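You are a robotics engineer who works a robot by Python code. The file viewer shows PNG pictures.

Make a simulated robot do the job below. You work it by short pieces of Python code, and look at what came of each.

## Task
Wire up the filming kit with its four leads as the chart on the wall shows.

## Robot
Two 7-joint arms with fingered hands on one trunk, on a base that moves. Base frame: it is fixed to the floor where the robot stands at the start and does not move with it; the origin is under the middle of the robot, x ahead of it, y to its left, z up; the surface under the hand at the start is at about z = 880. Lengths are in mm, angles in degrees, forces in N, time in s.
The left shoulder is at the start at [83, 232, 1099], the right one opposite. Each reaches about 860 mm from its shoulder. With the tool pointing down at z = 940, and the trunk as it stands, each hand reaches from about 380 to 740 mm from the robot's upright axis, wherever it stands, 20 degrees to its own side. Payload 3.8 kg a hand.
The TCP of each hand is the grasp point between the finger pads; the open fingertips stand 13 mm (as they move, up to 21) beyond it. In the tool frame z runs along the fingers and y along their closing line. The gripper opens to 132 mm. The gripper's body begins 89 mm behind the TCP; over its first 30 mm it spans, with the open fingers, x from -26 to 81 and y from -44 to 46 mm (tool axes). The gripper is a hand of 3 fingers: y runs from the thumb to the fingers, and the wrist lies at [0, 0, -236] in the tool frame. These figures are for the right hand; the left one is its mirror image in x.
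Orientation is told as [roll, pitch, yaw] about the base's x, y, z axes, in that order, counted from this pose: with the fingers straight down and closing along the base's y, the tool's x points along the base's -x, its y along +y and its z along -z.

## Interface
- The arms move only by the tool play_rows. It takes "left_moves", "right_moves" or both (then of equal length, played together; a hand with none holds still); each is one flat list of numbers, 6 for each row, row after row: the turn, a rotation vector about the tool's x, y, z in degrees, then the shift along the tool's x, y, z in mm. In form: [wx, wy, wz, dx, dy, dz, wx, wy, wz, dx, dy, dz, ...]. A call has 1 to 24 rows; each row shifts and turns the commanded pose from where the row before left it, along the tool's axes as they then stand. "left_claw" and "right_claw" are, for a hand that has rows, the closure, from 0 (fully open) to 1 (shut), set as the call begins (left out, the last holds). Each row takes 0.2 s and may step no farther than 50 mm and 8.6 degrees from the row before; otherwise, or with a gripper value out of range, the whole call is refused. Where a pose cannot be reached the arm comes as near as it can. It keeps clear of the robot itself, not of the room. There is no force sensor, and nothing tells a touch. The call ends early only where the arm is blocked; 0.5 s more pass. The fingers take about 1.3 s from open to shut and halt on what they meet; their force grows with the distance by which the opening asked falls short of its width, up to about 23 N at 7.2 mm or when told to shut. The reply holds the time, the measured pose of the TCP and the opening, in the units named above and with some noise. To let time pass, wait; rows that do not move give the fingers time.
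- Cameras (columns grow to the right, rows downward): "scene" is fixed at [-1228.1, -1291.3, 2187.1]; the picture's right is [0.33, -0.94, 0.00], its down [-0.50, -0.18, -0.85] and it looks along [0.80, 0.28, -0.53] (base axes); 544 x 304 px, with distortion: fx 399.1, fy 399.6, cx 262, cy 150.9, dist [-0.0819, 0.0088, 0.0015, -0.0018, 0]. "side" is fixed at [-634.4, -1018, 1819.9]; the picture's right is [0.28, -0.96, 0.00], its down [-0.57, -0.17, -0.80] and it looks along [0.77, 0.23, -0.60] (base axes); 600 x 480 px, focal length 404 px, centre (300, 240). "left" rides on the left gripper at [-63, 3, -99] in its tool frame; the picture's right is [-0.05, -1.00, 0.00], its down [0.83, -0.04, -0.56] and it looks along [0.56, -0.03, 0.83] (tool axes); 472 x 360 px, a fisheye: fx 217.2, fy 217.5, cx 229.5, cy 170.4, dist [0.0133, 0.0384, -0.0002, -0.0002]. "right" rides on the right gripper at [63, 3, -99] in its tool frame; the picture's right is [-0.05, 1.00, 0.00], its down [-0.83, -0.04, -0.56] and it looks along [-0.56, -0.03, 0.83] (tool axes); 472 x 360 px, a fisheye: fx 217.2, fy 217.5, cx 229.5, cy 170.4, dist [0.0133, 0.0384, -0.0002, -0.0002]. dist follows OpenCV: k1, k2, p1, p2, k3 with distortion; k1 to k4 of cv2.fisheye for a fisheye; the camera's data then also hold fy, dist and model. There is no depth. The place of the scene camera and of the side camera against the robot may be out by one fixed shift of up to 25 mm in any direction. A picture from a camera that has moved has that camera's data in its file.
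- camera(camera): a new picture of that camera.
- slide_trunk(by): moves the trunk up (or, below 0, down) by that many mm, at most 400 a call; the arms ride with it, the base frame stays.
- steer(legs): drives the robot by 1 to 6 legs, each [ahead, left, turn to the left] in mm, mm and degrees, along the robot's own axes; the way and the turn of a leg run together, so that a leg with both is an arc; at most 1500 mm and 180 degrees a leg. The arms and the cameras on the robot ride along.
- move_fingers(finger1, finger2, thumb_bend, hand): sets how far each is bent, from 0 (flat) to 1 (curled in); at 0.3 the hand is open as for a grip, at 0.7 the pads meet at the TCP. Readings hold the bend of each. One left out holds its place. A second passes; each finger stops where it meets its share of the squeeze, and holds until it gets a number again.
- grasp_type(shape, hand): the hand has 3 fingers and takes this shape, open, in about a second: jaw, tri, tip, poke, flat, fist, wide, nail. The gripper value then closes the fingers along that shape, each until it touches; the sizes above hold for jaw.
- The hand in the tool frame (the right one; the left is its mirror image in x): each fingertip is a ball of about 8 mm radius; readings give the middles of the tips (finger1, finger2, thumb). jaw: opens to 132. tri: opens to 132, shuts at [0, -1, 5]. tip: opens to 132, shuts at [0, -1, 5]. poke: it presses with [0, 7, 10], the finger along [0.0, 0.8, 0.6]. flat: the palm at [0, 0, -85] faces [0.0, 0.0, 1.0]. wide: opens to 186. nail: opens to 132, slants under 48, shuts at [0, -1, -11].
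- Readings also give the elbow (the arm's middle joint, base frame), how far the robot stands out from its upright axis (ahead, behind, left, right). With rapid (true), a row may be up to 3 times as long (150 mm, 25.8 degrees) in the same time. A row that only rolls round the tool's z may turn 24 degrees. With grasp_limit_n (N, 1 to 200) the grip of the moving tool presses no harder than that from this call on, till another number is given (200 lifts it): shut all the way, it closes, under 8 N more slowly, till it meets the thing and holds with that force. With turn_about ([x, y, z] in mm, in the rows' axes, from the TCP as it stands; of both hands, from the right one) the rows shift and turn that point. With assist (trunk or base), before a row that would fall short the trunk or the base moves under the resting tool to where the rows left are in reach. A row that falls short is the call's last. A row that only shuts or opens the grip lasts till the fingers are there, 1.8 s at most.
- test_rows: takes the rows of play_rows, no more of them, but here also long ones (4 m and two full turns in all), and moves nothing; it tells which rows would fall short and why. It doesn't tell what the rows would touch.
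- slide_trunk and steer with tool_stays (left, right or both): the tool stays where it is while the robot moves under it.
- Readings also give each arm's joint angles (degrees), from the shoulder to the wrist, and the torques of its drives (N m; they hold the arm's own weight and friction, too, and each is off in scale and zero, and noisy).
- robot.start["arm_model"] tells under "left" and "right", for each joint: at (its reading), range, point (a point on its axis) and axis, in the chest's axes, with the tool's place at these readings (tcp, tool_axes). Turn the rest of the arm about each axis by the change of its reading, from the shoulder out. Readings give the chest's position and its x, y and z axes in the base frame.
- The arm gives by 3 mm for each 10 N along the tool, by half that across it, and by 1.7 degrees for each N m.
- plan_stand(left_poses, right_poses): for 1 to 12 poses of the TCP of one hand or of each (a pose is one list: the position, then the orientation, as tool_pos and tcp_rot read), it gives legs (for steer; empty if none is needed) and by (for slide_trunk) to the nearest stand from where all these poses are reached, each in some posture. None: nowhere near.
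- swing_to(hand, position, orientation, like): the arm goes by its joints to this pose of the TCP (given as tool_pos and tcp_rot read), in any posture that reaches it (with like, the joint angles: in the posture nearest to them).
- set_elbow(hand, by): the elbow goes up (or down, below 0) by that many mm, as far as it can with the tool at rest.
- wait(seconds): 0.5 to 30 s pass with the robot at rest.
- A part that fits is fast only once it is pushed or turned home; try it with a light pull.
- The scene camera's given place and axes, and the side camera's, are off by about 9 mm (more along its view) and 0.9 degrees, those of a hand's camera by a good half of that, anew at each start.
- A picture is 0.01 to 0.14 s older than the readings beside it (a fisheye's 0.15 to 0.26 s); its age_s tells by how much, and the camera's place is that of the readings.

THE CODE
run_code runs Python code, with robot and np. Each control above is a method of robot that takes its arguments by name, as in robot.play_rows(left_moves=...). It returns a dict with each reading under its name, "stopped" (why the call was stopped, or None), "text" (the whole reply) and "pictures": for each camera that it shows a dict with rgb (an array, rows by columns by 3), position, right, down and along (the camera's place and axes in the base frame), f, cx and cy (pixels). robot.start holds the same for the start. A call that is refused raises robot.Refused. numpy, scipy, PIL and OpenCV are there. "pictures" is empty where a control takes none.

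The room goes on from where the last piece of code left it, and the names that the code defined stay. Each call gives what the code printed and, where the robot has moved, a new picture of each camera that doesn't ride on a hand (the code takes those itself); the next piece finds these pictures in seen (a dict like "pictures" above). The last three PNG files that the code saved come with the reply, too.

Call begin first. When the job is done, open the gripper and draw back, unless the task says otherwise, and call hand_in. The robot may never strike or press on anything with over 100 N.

Request:
begin()

```text
The code runs in /workdir/runs/start0.
t: 0.0
left_tool_pos: [300.8, -43.8, 1153.5]
left_tcp_rot: [0.1, 0.1, -0.1]
left_opening: 131.9
left_shape: jaw
left_bend: [0.3, 0.3, 0.3]
left_fingertips: [[-11.8, 74.0, 4.7], [11.7, 74.3, 5.3], [-0.8, -75.2, 4.2]]
left_joint angles: [152.9, 39.3, -66.0, 96.5, -48.4, 102.5, 10.3]
left_joint torques: [12.61, 6.1, 4.86, -2.84, -0.03, -0.04, -0.2]
left_elbow: [330.2, 240.3, 1306.7]
right_tool_pos: [304.8, -404.1, 1169.2]
right_tcp_rot: [-0.1, 0.0, 0.0]
right_opening: 131.6
right_shape: jaw
right_bend: [0.3, 0.3, 0.3]
right_fingertips: [[11.7, 73.3, 5.1], [-12.2, 73.9, 5.3], [0.3, -75.1, 4.4]]
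right_joint angles: [147.5, 11.7, 69.5, 106.9, 48.0, 115.2, -14.5]
right_joint torques: [12.43, 0.83, -4.55, -3.71, -0.06, -0.08, -0.12]
right_elbow: [349.0, -145.6, 1261.0]
trunk travel left (down, up): [-379.0, 102.0]
robot x, y, heading: [-0.6, 0.9, 0.2]
stands out: [422.0, 280.0, 307.0, 490.0]
chest position: [40.3, 0.8, 1079.2]
chest axes: [[0.8963, 0.0, -0.4434], [0.0, 1.0, 0.0], [0.4434, 0.0, 0.8963]]
at 0 s; pictures: scene, side
```

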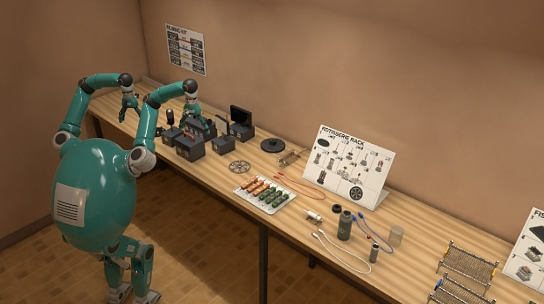

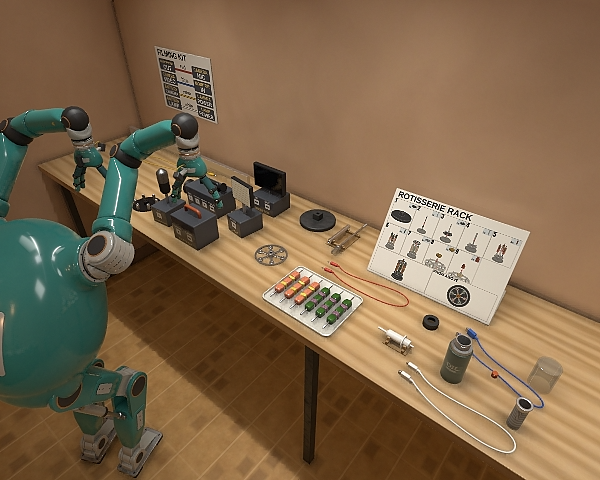

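```python
import numpy as np, cv2
from PIL import Image
print(robot.start.keys())
for c in ['left','right']:
    r = robot.camera(camera=c)
    print(r.keys())
    p = r['pictures'][c]
    print({k:v for k,v in p.items() if k!='rgb'})
    Image.fromarray(p['rgb']).resize((944,720),Image.LANCZOS).save(f'{c}.png')
p=robot.start['pictures']['side']
Image.fromarray(p['rgb']).resize((1800,1440),Image.LANCZOS).save('side.png')
print({k:v for k,v in p.items() if k!='rgb'})
print(robot.start['arm_model'])
```

```text
dict_keys(['stopped', 'text', 't', 'left_tool_pos', 'left_tcp_rot', 'left_opening', 'left_shape', 'left_bend', 'left_fingertips', 'left_joint angles', 'left_joint torques', 'left_elbow', 'right_tool_pos', 'right_tcp_rot', 'right_opening', 'right_shape', 'right_bend', 'right_fingertips', 'right_joint angles', 'right_joint torques', 'right_elbow', 'trunk travel left (down, up)', 'robot x, y, heading', 'stands out', 'chest position', 'chest axes', 'pictures', 'arm_model'])
dict_keys(['stopped', 'text', 'taken', 'pictures'])
{'position': array([ 362.7,  -41.6, 1252.5]), 'right': array([ 0.0534, -0.9986,  0.001 ]), 'down': array([-0.8297, -0.0438,  0.5564]), 'along': array([-0.5556, -0.0306, -0.8308]), 'f': 217.2, 'cx': 229.5, 'cy': 170.4, 'fy': 217.5, 'dist': array([ 0.0133,  0.0384, -0.0002, -0.0002]), 'model': 'fisheye', 'age_s': 0.17}
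dict_keys(['stopped', 'text', 'taken', 'pictures'])
{'position': array([ 241.3, -400.1, 1269.6]), 'right': array([5.240e-02, 9.986e-01, 5.000e-04]), 'down': array([ 0.8303, -0.0439,  0.5556]), 'along': array([ 0.5549, -0.0287, -0.8314]), 'f': 217.2, 'cx': 229.5, 'cy': 170.4, 'fy': 217.5, 'dist': array([ 0.0133,  0.0384, -0.0002, -0.0002]), 'model': 'fisheye', 'age_s': 0.183}
{'position': array([ -634.4, -1018. ,  1819.9]), 'right': array([ 0.2805, -0.9598,  0.    ]), 'down': array([-0.5718, -0.1671, -0.8032]), 'along': array([ 0.7709,  0.2253, -0.5958]), 'f': 404.3, 'cx': 300.0, 'cy': 240.0, 'age_s': 0.101}
{'left': {'at': [152.91, 39.34, -65.95, 96.52, -48.39, 102.46, 10.35], 'range': [[-66.0, 170.0], [-23.0, 147.0], [-147.0, 147.0], [2.0, 144.0], [-164.0, 164.0], [-115.0, 115.0], [-172.0, 172.0]], 'point': [[20.0, 173.9, 0.0], [29.3, 231.5, 36.8], [70.1, 242.8, 123.8], [159.2, 240.9, 333.3], [146.8, 149.7, 371.5], [95.7, -44.7, 395.1], [120.0, -44.8, 345.8]], 'axis': [[0.0, -0.9553, -0.2955], [-0.8903, -0.1346, 0.435], [-0.4217, -0.1166, -0.8992], [0.883, -0.2781, -0.3781], [0.2526, 0.9605, -0.1167], [0.8821, -0.179, 0.4357], [-0.4427, 0.0007, 0.8967]], 'slides': [False, False, False, False, False, False, False], 'tcp': [200.3, -44.9, 183.2], 'tool_axes': [[-0.8967, -0.0006, -0.4427], [-0.0002, 1.0, -0.0009], [0.4427, -0.0007, -0.8967]]}, 'right': {'at': [147.55, 11.71, 69.46, 106.87, 47.97, 115.16, -14.53], 'range': [[-66.0, 170.0], [-23.0, 147.0], [-147.0, 147.0], [2.0, 144.0], [-164.0, 164.0], [-115.0, 115.0], [-172.0, 172.0]], 'point': [[20.0, -173.9, 0.0], [30.9, -231.8, 35.9], [82.6, -199.0, 110.8], [195.8, -146.4, 301.1], [171.5, -227.2, 354.3], [92.1, -404.5, 410.9], [116.5, -404.5, 361.6]], 'axis': [[0.0, -0.9553, 0.2955], [0.8438, -0.1586, -0.5127], [0.5342,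 0.3395, 0.7742], [0.8082, -0.4738, -0.3498], [-0.3924, -0.8762, 0.2801], [0.8673, -0.251, 0.4299], [0.4441, 0.0, -0.896]], 'slides': [False, False, False, False, False, False, False], 'tcp': [197.0, -404.5, 199.2], 'tool_axes': [[-0.896, 0.0002, -0.4441], [0.0001, 1.0, 0.0001], [0.4441, 0.0, -0.896]]}}
at 0 s; pictures: left.png, right.png, side.png
```

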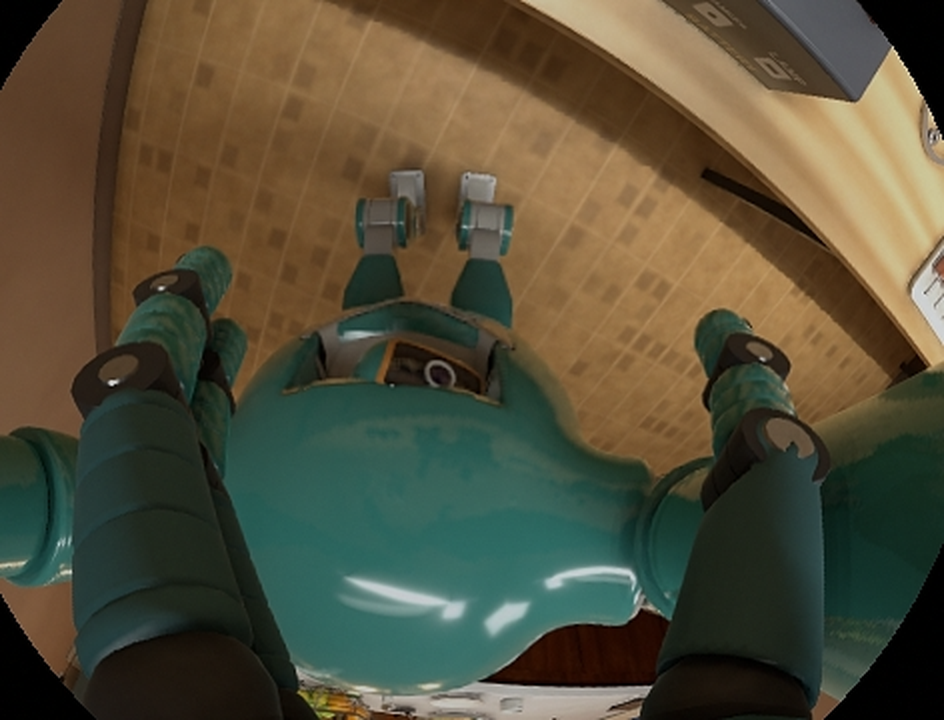

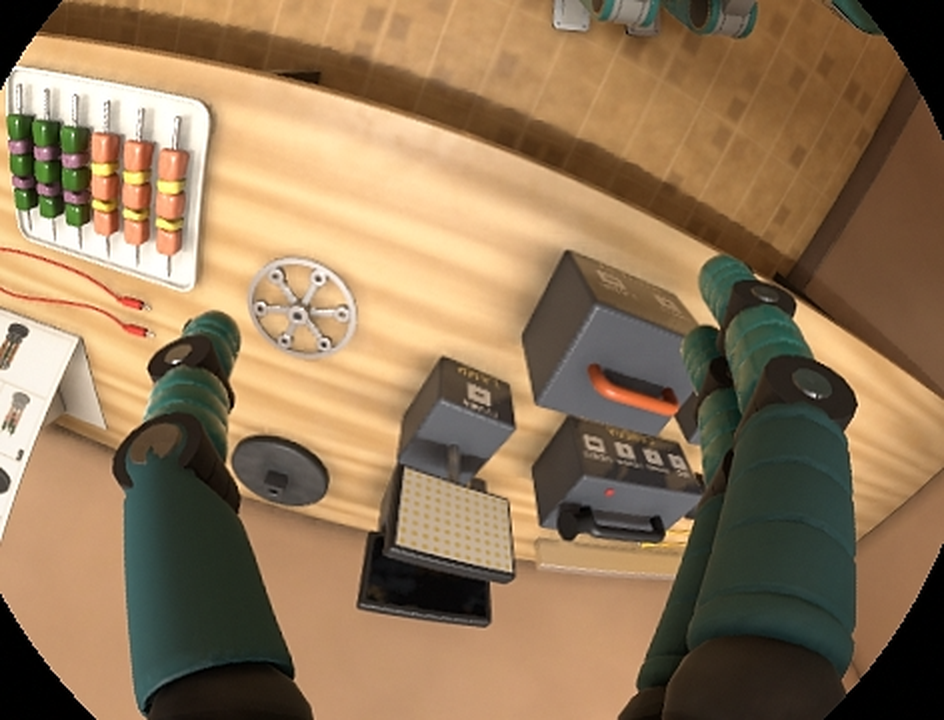

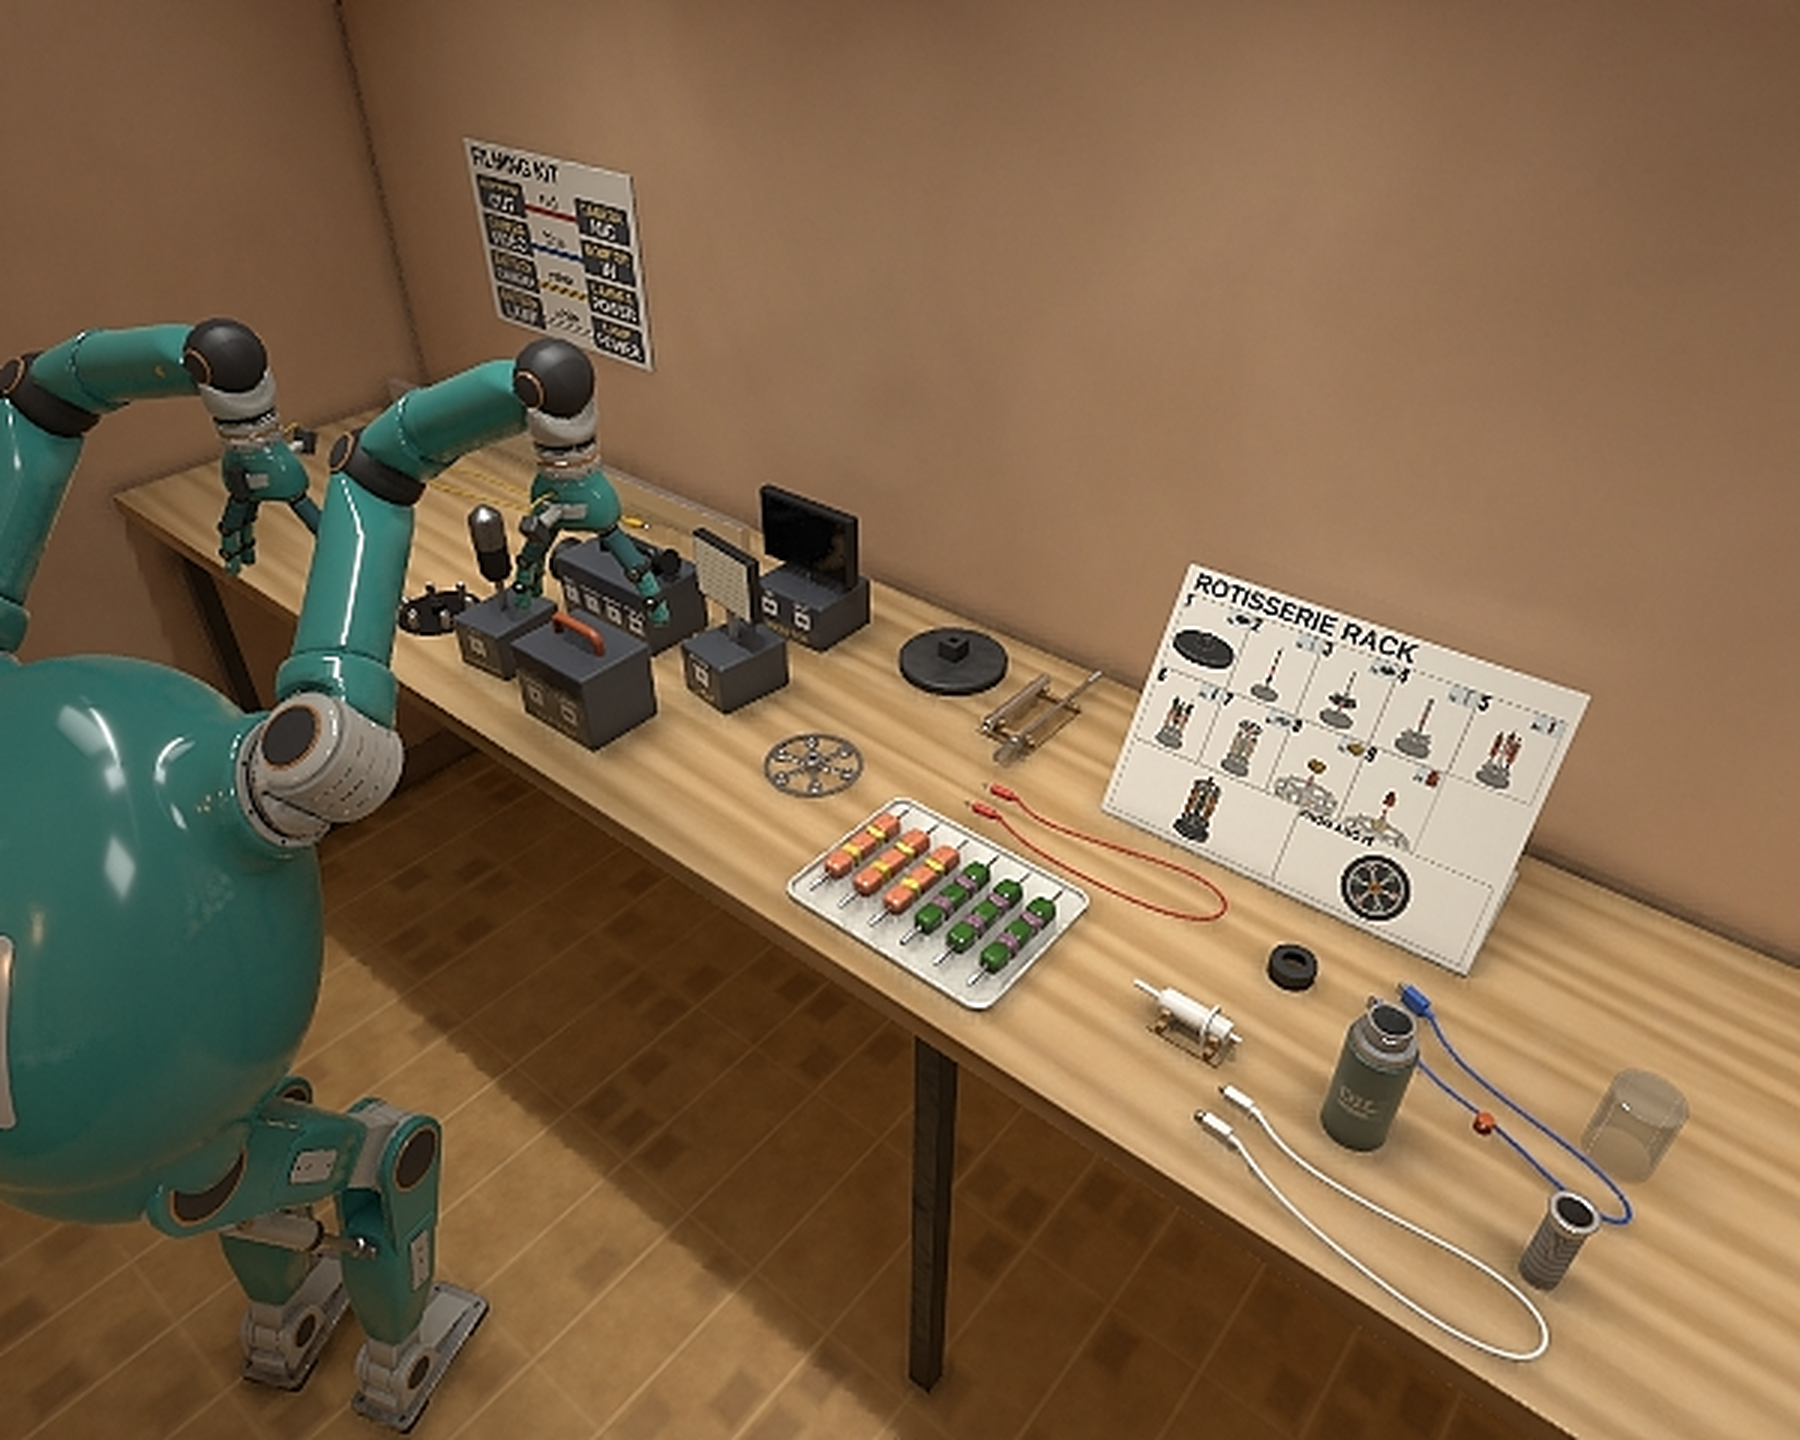

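```python
lib = r'''
import numpy as np, cv2, time, pickle
from PIL import Image, ImageDraw
from scipy.spatial.transform import Rotation as Rot
R0=np.diag([-1.,1.,-1.])
def rpy2R(rpy): return Rot.from_euler('xyz',rpy,degrees=True).as_matrix()@R0
def R2rpy(R): return Rot.from_matrix(R@R0).as_euler('xyz',degrees=True)
def unit(v): v=np.asarray(v,float); return v/np.linalg.norm(v)
def camR(p): return np.stack([p['right'],p['down'],p['along']],1)
def proj(p,X):
    X=np.asarray(X,float); sh=X.shape[:-1]; X=X.reshape(-1,3)
    c=(X-p['position'])@camR(p)
    fx=p['f']; fy=p.get('fy',fx)
    if p.get('model')=='fisheye':
        r=np.hypot(c[:,0],c[:,1]); th=np.arctan2(r,c[:,2]); k=p['dist']
        td=th*(1+k[0]*th**2+k[1]*th**4+k[2]*th**6+k[3]*th**8)
        s=td/np.maximum(r,1e-9); u=c[:,0]*s; v=c[:,1]*s
    else:
        z=np.where(c[:,2]>1,c[:,2],np.nan)
        u=c[:,0]/z; v=c[:,1]/z
        if 'dist' in p and p['dist'] is not None:
            k1,k2,p1,p2,k3=p['dist']; r2=u*u+v*v; d=1+k1*r2+k2*r2*r2+k3*r2**3
            u,v=u*d+2*p1*u*v+p2*(r2+2*u*u), v*d+p1*(r2+2*v*v)+2*p2*u*v
            u=np.where(r2>1.2,np.nan,u)
    return np.stack([u*fx+p['cx'],v*fy+p['cy']],-1).reshape(sh+(2,))
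def ray(p,uv):
    uv=np.asarray(uv,float); fx=p['f']; fy=p.get('fy',fx)
    x=(uv[0]-p['cx'])/fx; y=(uv[1]-p['cy'])/fy
    if p.get('model')=='fisheye':
        td=np.hypot(x,y); k=p['dist']; th=td
        for i in range(20):
            f=th*(1+k[0]*th**2+k[1]*th**4+k[2]*th**6+k[3]*th**8)-td
            df=1+3*k[0]*th**2+5*k[1]*th**4+7*k[2]*th**6+9*k[3]*th**8
            th-=f/df
        s=np.sin(th)/max(td,1e-9); c=np.array([x*s,y*s,np.cos(th)])
    else:
        if 'dist' in p and p['dist'] is not None:
            q=cv2.undistortPoints(np.array([[[x,y]]]),np.eye(3),np.array(p['dist']))[0,0]; x,y=q
        c=unit([x,y,1])
    return unit(camR(p)@c)
def onz(p,uv,z):
    d=ray(p,uv); return p['position']+d*(z-p['position'][2])/d[2]
def onplane(p,uv,P,n):
    d=ray(p,uv); n=np.asarray(n,float); return p['position']+d*((np.asarray(P)-p['position'])@n)/(d@n)
def tri(obs):
    A=np.zeros((3,3)); b=np.zeros(3)
    for p,uv in obs:
        d=ray(p,uv); M=np.eye(3)-np.outer(d,d); A+=M; b+=M@p['position']
    X=np.linalg.solve(A,b)
    return X,[float(np.round(np.linalg.norm(proj(p,X)-np.array(uv)),2)) for p,uv in obs]
def sample(p,X):
    uv=proj(p,X).astype(np.float32); uv=np.nan_to_num(uv,nan=-10)
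    return cv2.remap(p['rgb'],uv[...,0],uv[...,1],cv2.INTER_CUBIC)
def virt(p,target,fov=60,W=900,H=700,up=(0,0,1)):
    a=unit(np.asarray(target,float)-p['position']); r=unit(np.cross(a,up)); d=np.cross(a,r)
    f=W/2/np.tan(np.radians(fov/2))
    u,v=np.meshgrid(np.arange(W)-W/2,np.arange(H)-H/2)
    X=p['position']+(a*f+u[...,None]*r+v[...,None]*d)
    return dict(rgb=sample(p,X),position=p['position'].copy(),right=r,down=d,along=a,f=f,cx=W/2,cy=H/2)
def save(img,name,scale=1,grid=0,gamma=1):
    if isinstance(img,dict): img=img['rgb']
    if gamma!=1: img=(255*(img/255.)**gamma).astype(np.uint8)
    im=Image.fromarray(img)
    if scale!=1: im=im.resize((int(im.width*scale),int(im.height*scale)),Image.LANCZOS)
    if grid:
        d=ImageDraw.Draw(im)
        for x in range(0,img.shape[1],grid):
            d.line([(x*scale,0),(x*scale,8)],fill=(0,255,255)); d.text((x*scale+2,8),str(x),fill=(0,255,255))
        for y in range(0,img.shape[0],grid):
            d.line([(0,y*scale),(8,y*scale)],fill=(0,255,255)); d.text((10,y*scale),str(y),fill=(0,255,255))
    im.save(name)
def ortho(p,O,ex,ey,xr,yr,s,step=50,name=None,gamma=1,lines=True):
    # picture right = ex, picture up = ey
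    xs=np.arange(xr[0],xr[1],1/s); ys=np.arange(yr[1],yr[0],-1/s)
    u,v=np.meshgrid(xs,ys)
    X=np.asarray(O,float)+u[...,None]*np.asarray(ex,float)+v[...,None]*np.asarray(ey,float)
    img=sample(p,X)
    if gamma!=1: img=(255*(img/255.)**gamma).astype(np.uint8)
    im=Image.fromarray(img); d=ImageDraw.Draw(im,'RGBA')
    if step:
        for x in np.arange(np.ceil(xr[0]/step)*step,xr[1],step):
            px=(x-xr[0])*s; d.line([(px,0),(px,im.height if lines else 8)],fill=(0,255,255,70 if lines else 255)); d.text((px+2,2),'%g'%x,fill=(0,255,255,255))
        for y in np.arange(np.ceil(yr[0]/step)*step,yr[1],step):
            py=(yr[1]-y)*s; d.line([(0,py),(im.width if lines else 8,py)],fill=(0,255,255,70 if lines else 255)); d.text((2,py+1),'%g'%y,fill=(0,255,255,255))
    if name: im.save(name)
    return np.array(im)
'''
open('lib.py','w').write(lib); exec(lib)
S0=robot.start['pictures']
PR0=robot.camera(camera='right')['pictures']['right']
PL0=robot.camera(camera='left')['pictures']['left']
ortho(S0['side'],[0,0,880],[1,0,0],[0,1,0],(-600,1300),(-1900,900),0.5,100,'a.png')
ortho(S0['scene'],[0,0,880],[1,0,0],[0,1,0],(-900,1300),(-2300,900),0.42,100,'b.png')
ortho(PR0,[0,0,880],[1,0,0],[0,1,0],(-100,1100),(-1100,400),0.8,100,'c.png')
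```

```text
at 0 s; pictures: a.png, b.png, c.png
```

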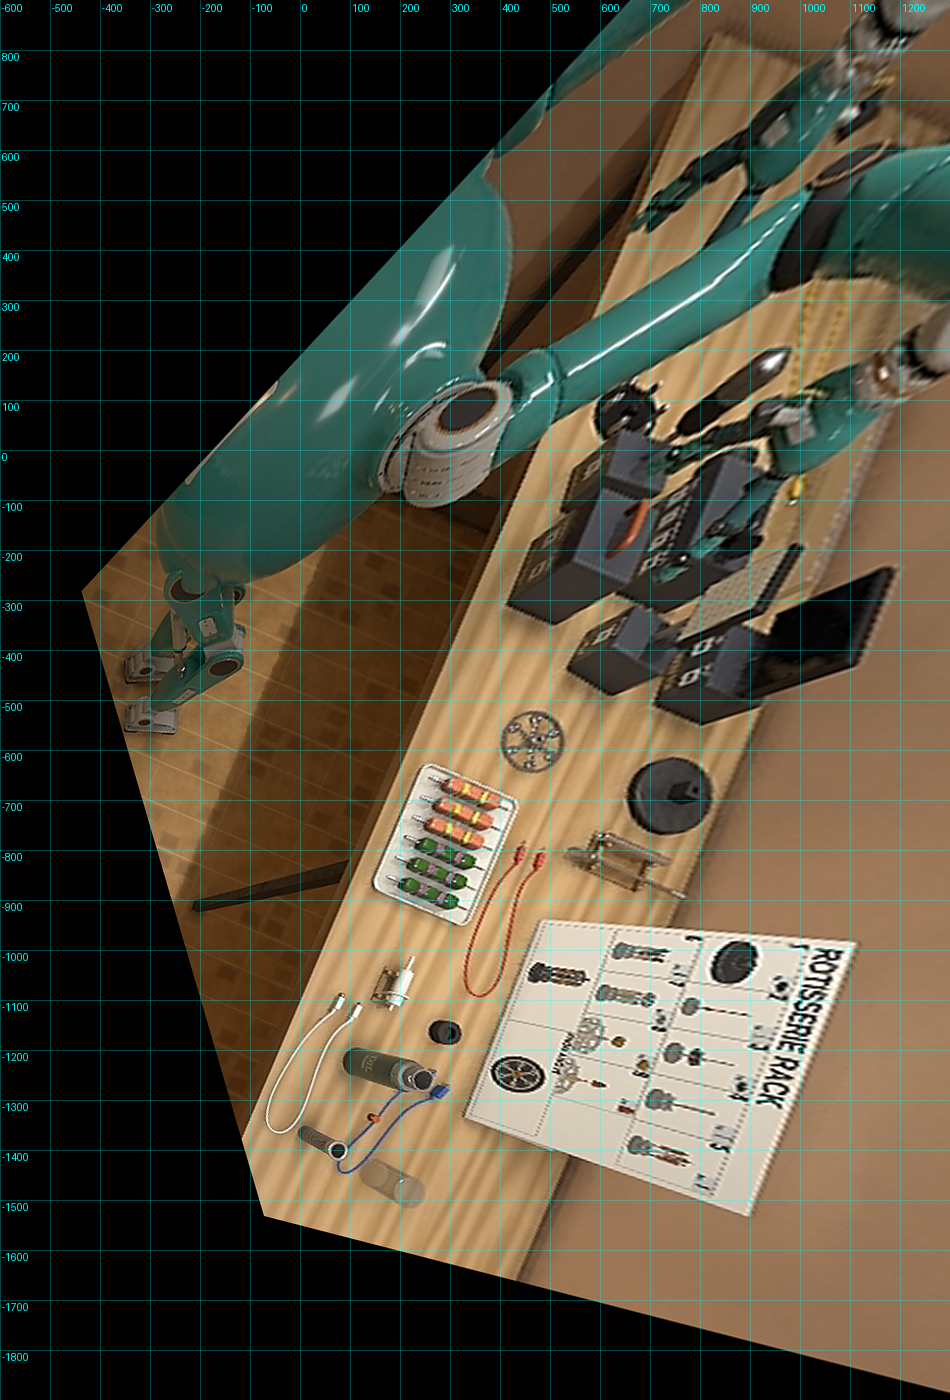

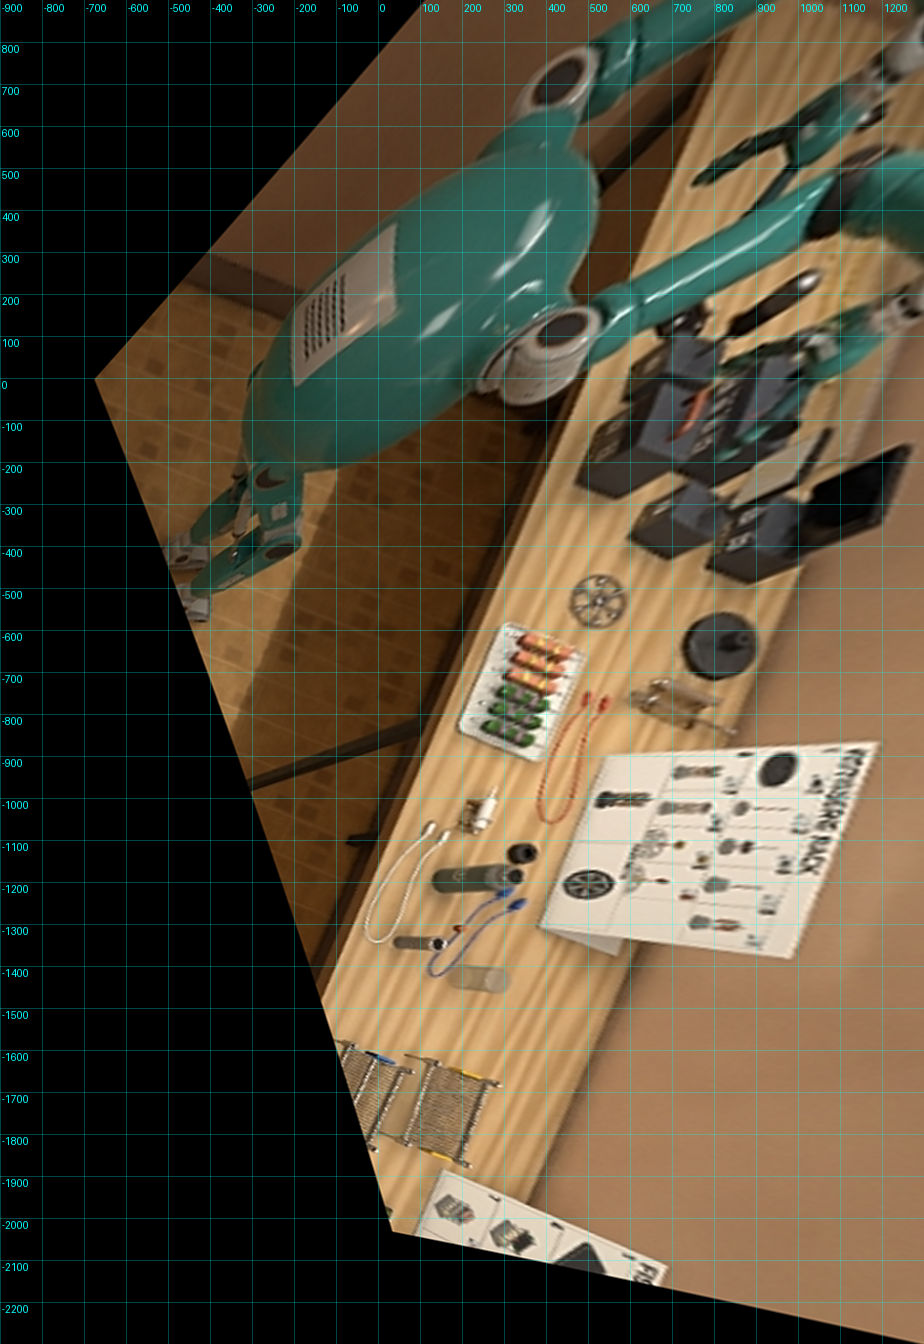

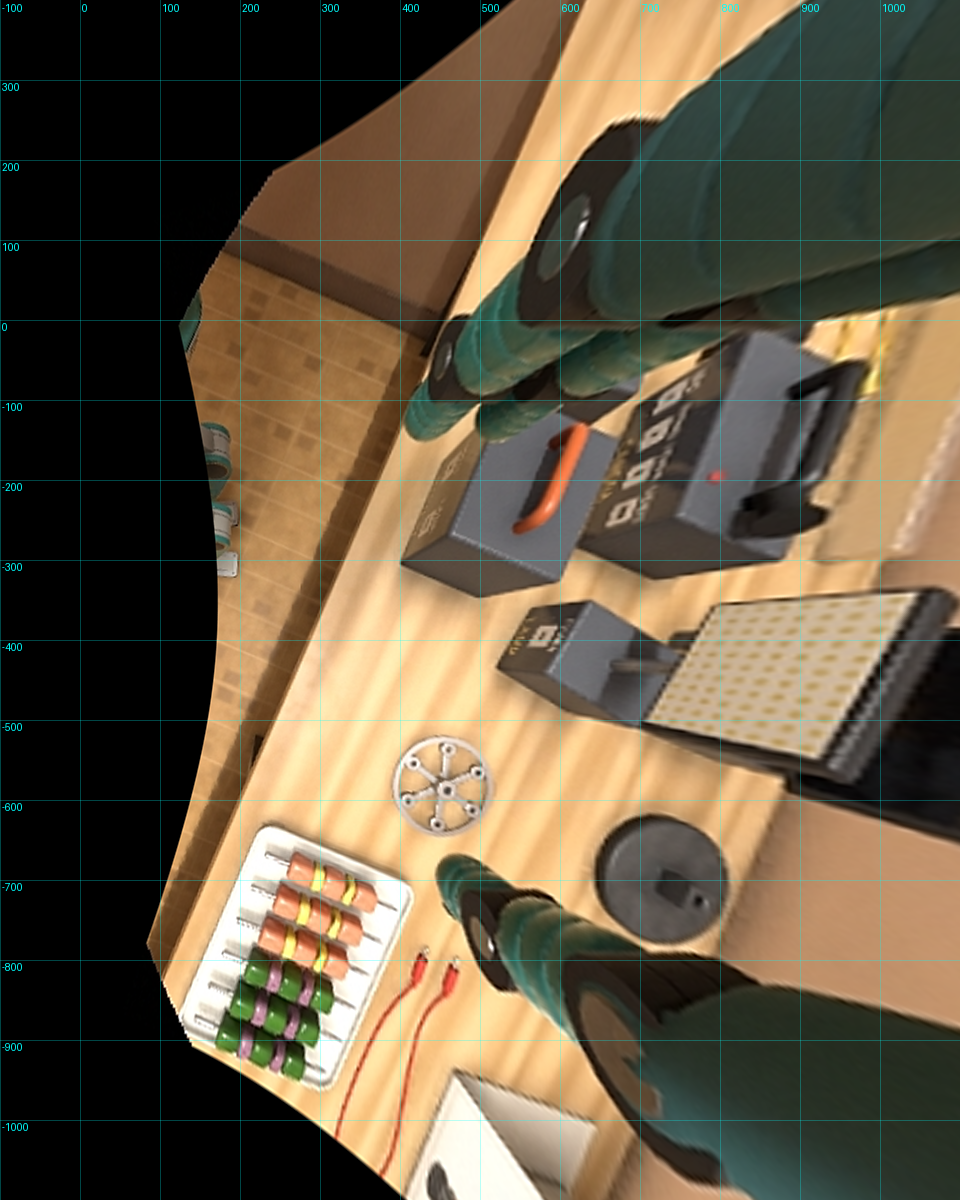

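```python
lib2 = r'''
TA=-23.0
RT=Rot.from_euler('z',TA,degrees=True).as_matrix()   # table->base
def T(X): return np.asarray(X,float)@RT       # base->table
def B(X): return np.asarray(X,float)@RT.T     # table->base
def tp(p):
    q=dict(p)
    for k in ['position','right','down','along']: q[k]=T(p[k])
    return q
ST={}
def upd(r):
    for k,v in r.items():
        if k not in('pictures',): ST[k]=v
    if r.get('stopped'): print('STOPPED:',r['stopped'])
    return r
def pose(h): return T(ST[h+'_tool_pos']), RT.T@rpy2R(ST[h+'_tcp_rot'])
def show(*hs):
    for h in hs or ('left','right'):
        P,R=pose(h); print(h,'pos',P.round(1),'rpy',R2rpy(R).round(1),'open',ST[h+'_opening'],'q',np.round(ST[h+'_joint angles']).astype(int).tolist(),'elb',T(ST[h+'_elbow']).round())
    x,y,hd=ST['robot x, y, heading']; print('base',T([x,y,0])[:2].round(),round(hd-TA,1),'trunk',ST['trunk travel left (down, up)'],'t',ST['t'])
def cam(c):
    p=tp(robot.camera(camera=c)['pictures'][c])
    if c in('left','right'): p['tool']=pose(c); p['hand']=c
    return p
def mkrows(P0,Ra,P1,Rb,step=30,ang=7,n=None):
    rv=Rot.from_matrix(Ra.T@Rb).as_rotvec(degrees=True)
    if n is None: n=int(max(1,np.ceil(np.linalg.norm(P1-P0)/step),np.ceil(np.linalg.norm(rv)/ang)))
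    rows=[]; Rc=Ra.copy()
    for i in range(n):
        d=Rc.T@((P1-P0)/n); rows.append(list(rv/n)+list(d)); Rc=Rc@Rot.from_rotvec(rv/n,degrees=True).as_matrix()
    return rows
def play(h,rows,claw=None,**kw):
    r=None
    for i in range(0,len(rows),24):
        a={h+'_moves':[float(x) for row in rows[i:i+24] for x in row]}
        if claw is not None: a[h+'_claw']=float(claw)
        r=upd(robot.play_rows(**a,**kw))
        if r.get('stopped'): break
    return r
def asR(R): 
    R=np.asarray(R,float); return rpy2R(R) if R.shape==(3,) else R
def move(h,P=None,R=None,step=30,ang=7,claw=None,**kw):
    P0,Ra=pose(h)
    P=P0 if P is None else np.asarray(P,float); R=Ra if R is None else asR(R)
    r=play(h,mkrows(P0,Ra,P,R,step,ang),claw,**kw)
    P1,R1=pose(h); e=np.linalg.norm(P1-P); ea=np.degrees(Rot.from_matrix(R1.T@R).magnitude())
    if e>3 or ea>1.5: print('move off by',(P1-P).round(1),round(ea,1))
    return r
def test(h,P,R=None):
    P0,Ra=pose(h); R=Ra if R is None else asR(R)
    rows=mkrows(P0,Ra,np.asarray(P,float),R,1000,100)
    return robot.test_rows(**{h+'_moves':[float(x) for row in rows for x in row]})['text']
def bpose(P,R): return [float(x) for x in B(P)]+[float(x) for x in R2rpy(RT@asR(R))]
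def swing(h,P,R,like=None):
    b=bpose(P,R); kw={} if like is None else dict(like=[float(x) for x in like])
    return upd(robot.swing_to(hand=h,position=b[:3],orientation=b[3:],**kw))
def base():
    x,y,hd=ST['robot x, y, heading']; u=T([x,y,0]); return np.array([u[0],u[1],hd-TA])
def drive(u,v,hd=0,**kw):
    b=base(); d=np.array([u,v])-b[:2]; a=np.radians(b[2]); dt=hd-b[2]
    loc=np.array([np.cos(a)*d[0]+np.sin(a)*d[1],-np.sin(a)*d[0]+np.cos(a)*d[1]])
    th=np.radians(dt)
    if abs(th)>1e-3:
        M=np.array([[np.sin(th),-(1-np.cos(th))],[1-np.cos(th),np.sin(th)]])/th; loc=np.linalg.solve(M,loc)
    return upd(robot.steer(legs=[[float(loc[0]),float(loc[1]),float(dt)]],**kw))
def top(p,z,ur,vr,s,name=None,step=50,**kw):
    # picture up = +u (toward the wall), picture right = -v
    return ortho(p,[0,0,z],[0,-1,0],[1,0,0],(-vr[1],-vr[0]),ur,s,step,name,**kw)
'''
open('lib2.py','w').write(lib2); exec(lib2)
upd(robot.start); show()
sd=tp(S0['side'])
for uv in [(465/3,138/3),(630/3,175/3),(653/3,370/3),(498/3,315/3)]: print(onplane(sd,uv,[1030,0,0],[1,0,0]).round())
top(sd,880,(300,1200),(-1500,1200),0.6,'a.png',100)
top(tp(PR0),880,(300,1200),(-1000,500),1,'b.png',100)
```

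```text
left pos [ 294.    77.2 1153.5] rpy [ 0.1  0.1 22.9] open 131.9 q [153, 39, -66, 96, -48, 102, 10] elb [ 210.  350. 1307.]
right pos [ 438.5 -252.9 1169.2] rpy [-0.1  0.  23. ] open 131.6 q [148, 12, 70, 107, 48, 115, -14] elb [ 378.    2. 1261.]
base [-1.  1.] 23.2 trunk [-379.0, 102.0] t 0.0
[1030.  725. 1404.]
[1030.  319. 1405.]
[1030.  322. 1112.]
[1030.  731. 1116.]
at 0 s; pictures: a.png, b.png
```

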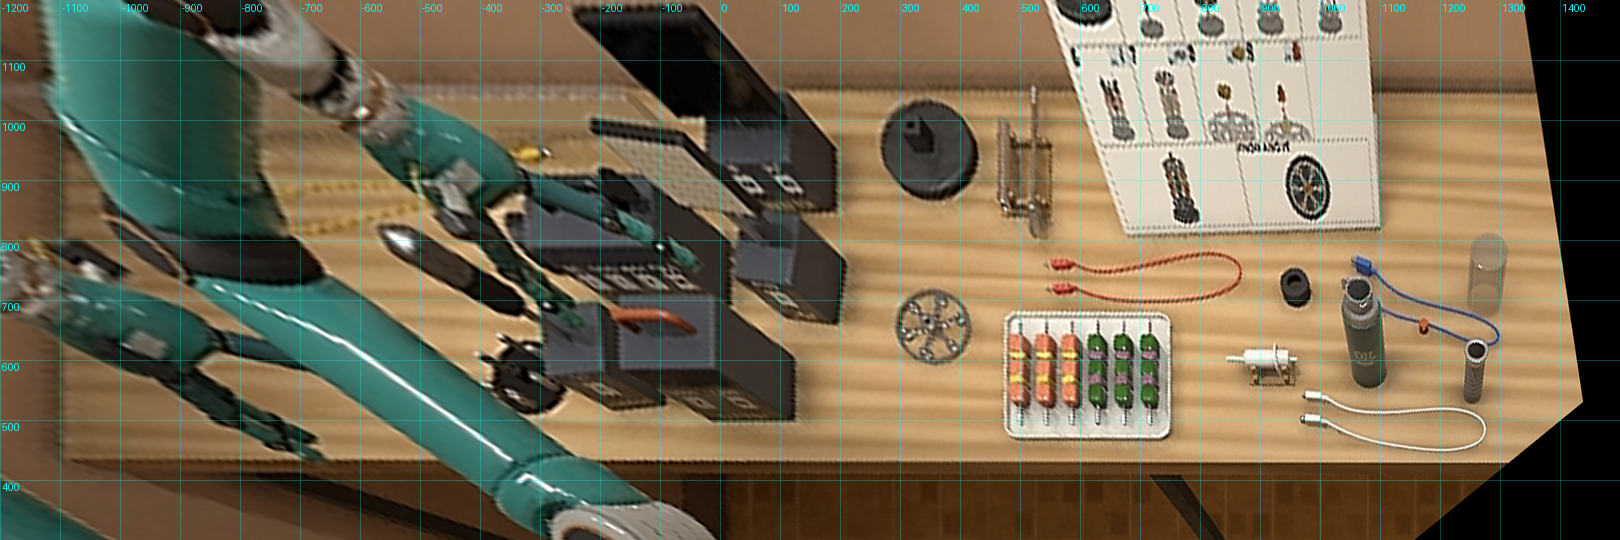

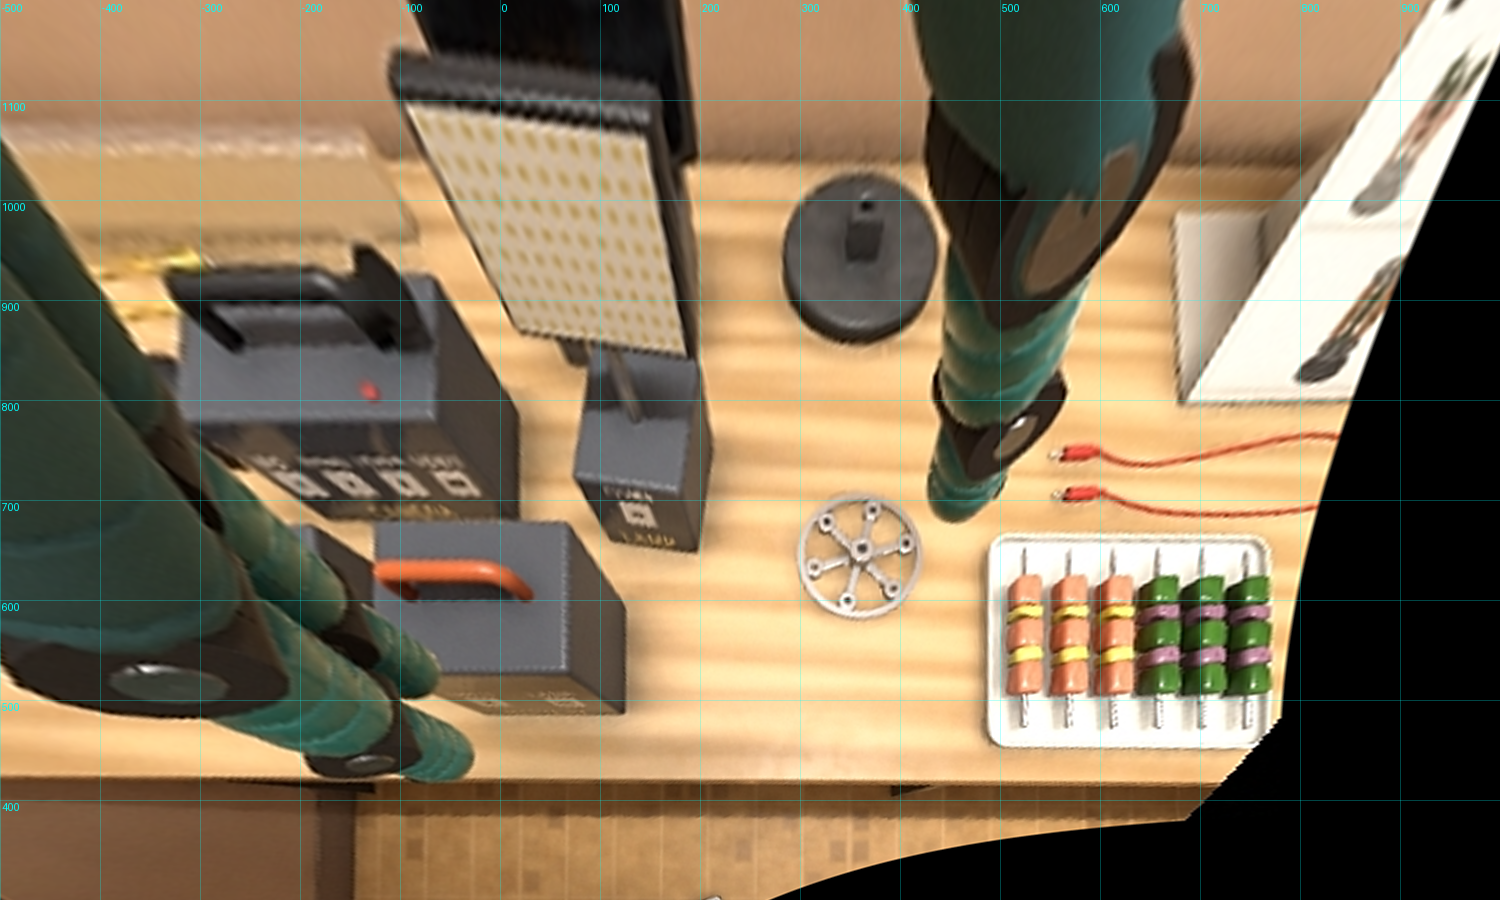

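```python
lib3 = r'''
from scipy.optimize import least_squares
AM=robot.start['arm_model']
def chest():
    return T(ST['chest position']), RT.T@np.array(ST['chest axes']).T
def fk(h,q,ch=None,pts=False):
    m=AM[h]; Rm=np.eye(3); t=np.zeros(3); P=[]
    for i in range(7):
        a=np.array(m['axis'][i]); p=np.array(m['point'][i]); P.append(Rm@p+t)
        Ri=Rot.from_rotvec(unit(a)*np.radians(q[i]-m['at'][i])).as_matrix()
        t=t+Rm@(p-Ri@p); Rm=Rm@Ri
    c,C=ch or chest()
    X=c+C@(Rm@np.array(m['tcp'])+t); R=C@Rm@np.array(m['tool_axes']).T
    if pts: return X,R,np.array([c+C@p for p in P])
    return X,R
def ik(h,P,R,q0=None,ch=None,w=0.02):
    R=asR(R); rg=np.array(AM[h]['range']); mid=rg.mean(1); half=(rg[:,1]-rg[:,0])/2
    q0=np.clip(np.array(ST[h+'_joint angles'] if q0 is None else q0,float),rg[:,0]+2,rg[:,1]-2)
    def f(q):
        X,Rq=fk(h,q,ch)
        return np.r_[X-P,5*Rot.from_matrix(Rq.T@R).as_rotvec(degrees=True),w*20*((q-mid)/half)**4]
    s=least_squares(f,q0,bounds=(rg[:,0]+1,rg[:,1]-1),max_nfev=60)
    return s.x,float(np.linalg.norm(s.fun[:6])),float(np.min(np.minimum(s.x-rg[:,0],rg[:,1]-s.x)))
'''
open('lib3.py','w').write(lib3); exec(lib3)
for h in ['left','right']:
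    X,R=fk(h,ST[h+'_joint angles']); print(X.round(1),R2rpy(R).round(1))
r=drive(0,0,0); show(); print(r['text'])
```

```text
[ 294.5   77.2 1154.3] [ 0.   0.1 23. ]
[ 438.8 -252.1 1170. ] [ 0.1 -0.  23. ]
left pos [ 301.4  -48.5 1153.8] rpy [ 0.   0.  -0.4] open 131.9 q [153, 39, -66, 96, -48, 102, 10] elb [ 336.  237. 1308.]
right pos [ 302.3 -407.4 1170.7] rpy [ 0.  -0.1 -0.5] open 131.6 q [148, 12, 70, 107, 48, 115, -14] elb [ 348. -151. 1263.]
base [2. 1.] -0.3 trunk [-379.0, 102.0] t 1.8
t: 1.8
left_tool_pos: [258.5, -162.4, 1153.8]
left_tcp_rot: [0.0, 0.0, -23.4]
left_opening: 131.9
left_shape: jaw
left_bend: [0.3, 0.3, 0.3]
left_fingertips: [[-11.8, 74.0, 4.7], [11.7, 74.3, 5.3], [-0.8, -75.2, 4.2]]
left_joint angles: [152.9, 39.3, -66.0, 96.5, -48.4, 102.5, 10.3]
left_joint torques: [11.66, 6.36, 4.79, -2.63, 0.07, -0.1, -0.22]
left_elbow: [401.9, 86.9, 1307.5]
right_tool_pos: [119.1, -493.1, 1170.7]
right_tcp_rot: [0.0, -0.1, -23.5]
right_opening: 131.6
right_shape: jaw
right_bend: [0.3, 0.3, 0.3]
right_fingertips: [[11.7, 73.3, 5.1], [-12.2, 73.9, 5.3], [0.3, -75.1, 4.4]]
right_joint angles: [147.6, 11.7, 69.5, 106.9, 48.0, 115.2, -14.5]
right_joint torques: [11.83, 0.33, -4.69, -3.98, -0.05, -0.11, -0.11]
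right_elbow: [261.7, -274.6, 1262.9]
trunk travel left (down, up): [-379.0, 102.0]
robot x, y, heading: [2.1, -0.0, -23.3]
stands out: [422.0, 280.0, 308.0, 490.0]
chest position: [37.7, -16.8, 1078.3]
chest axes: [[0.8222, -0.3569, -0.4434], [0.3982, 0.9173, -0.0002], [0.4068, -0.1764, 0.8963]]
at 2 s; pictures: scene, side
```

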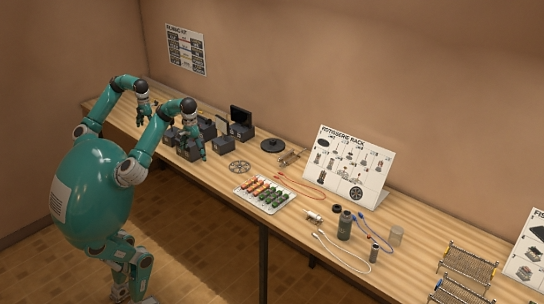

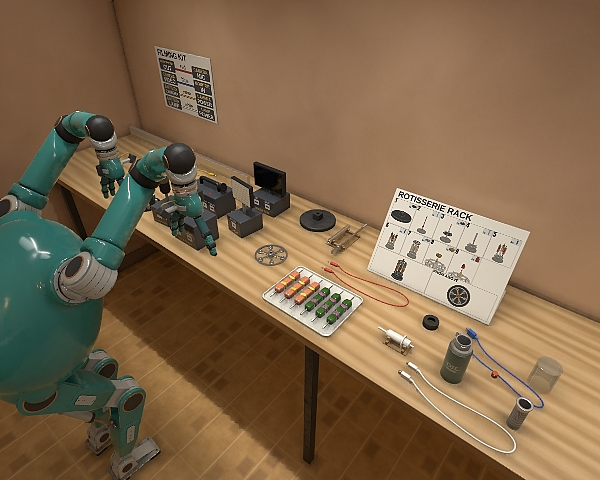

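```python
def RY(a): return Rot.from_euler('y',a,degrees=True).as_matrix()
def RZ(a): return Rot.from_euler('z',a,degrees=True).as_matrix()
def RX(a): return Rot.from_euler('x',a,degrees=True).as_matrix()
print(test('left',[500,250,1280],RY(-55)@R0))
print(ik('left',[780,500,1320],RY(-112)@R0))
move('left',[520,260,1290],RY(-55)@R0); show('left')
print(test('left',[780,500,1320],RY(-112)@R0))
PL1=cam('left'); save(PL1,'a.png',2)
```

```text
every row is in reach
left fingertips at the last pose, as now bent (base frame): [[597.0, 99.0, 1287.0], [585.0, 104.0, 1267.0], [532.0, -35.0, 1278.0]]
(array([  88.76705469,   74.09688079,  -20.31847332,   61.48698107,
       -120.94858812,    9.51473249,  -81.60715105]), 0.003043353739054547, 43.051411877123954)
left pos [ 518.2  260.5 1289.5] rpy [  0.1 -54.8  -0.3] open 131.9 q [144, 88, -60, 109, -94, 96, -37] elb [ 231.  481. 1243.]
base [2. 1.] -0.3 trunk [-379.0, 102.0] t 5.0
every row is in reach
left fingertips at the last pose, as now bent (base frame): [[943.0, 224.0, 1333.0], [952.0, 221.0, 1311.0], [889.0, 85.0, 1322.0]]
at 5 s; pictures: scene, side, a.png
```

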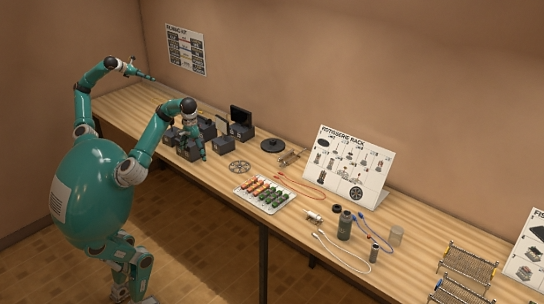

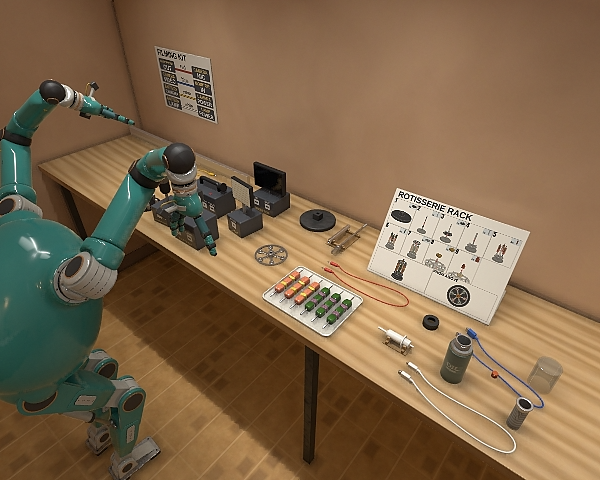

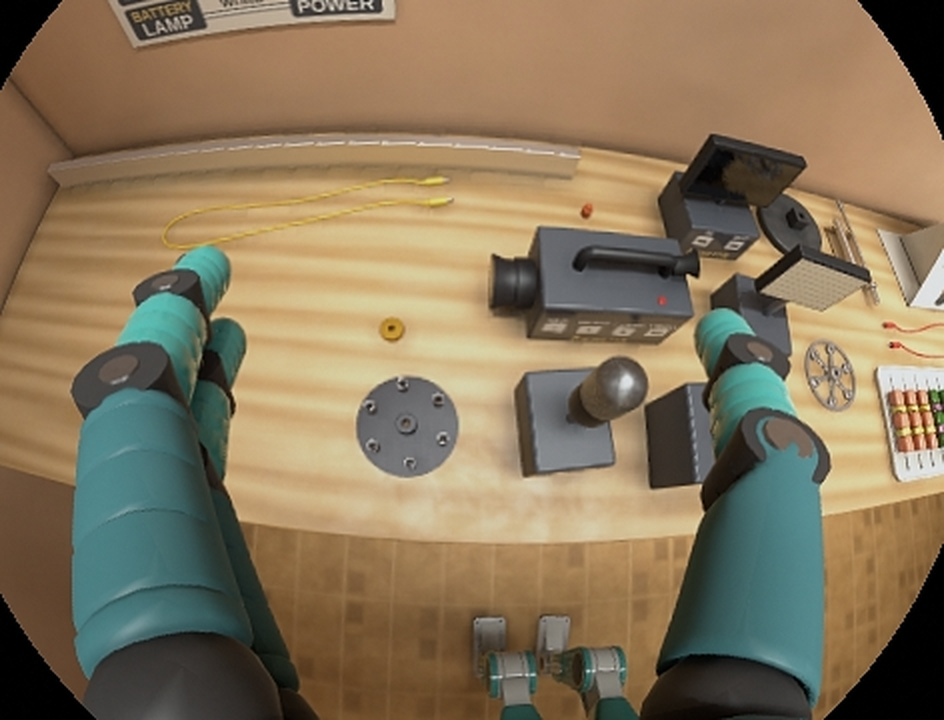

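```python
move('left',[800,500,1290],RY(-112)@R0); show('left')
PL2=cam('left'); save(PL2,'a.png',2)
ortho(PL2,[1040,0,0],[0,-1,0],[0,0,1],(-780,-280),(1070,1440),2,0,'b.png')
top(PL1,880,(380,1100),(-400,900),1.2,'c.png',50)
```

```text
left pos [ 800.8  501.6 1290.3] rpy [ 179.6  -67.9 -179.5] open 131.9 q [92, 75, -33, 56, -165, 1, -31] elb [ 304.  475. 1093.]
base [2. 1.] -0.3 trunk [-379.0, 102.0] t 8.1
at 8 s; pictures: scene, side, a.png, b.png, c.png
```

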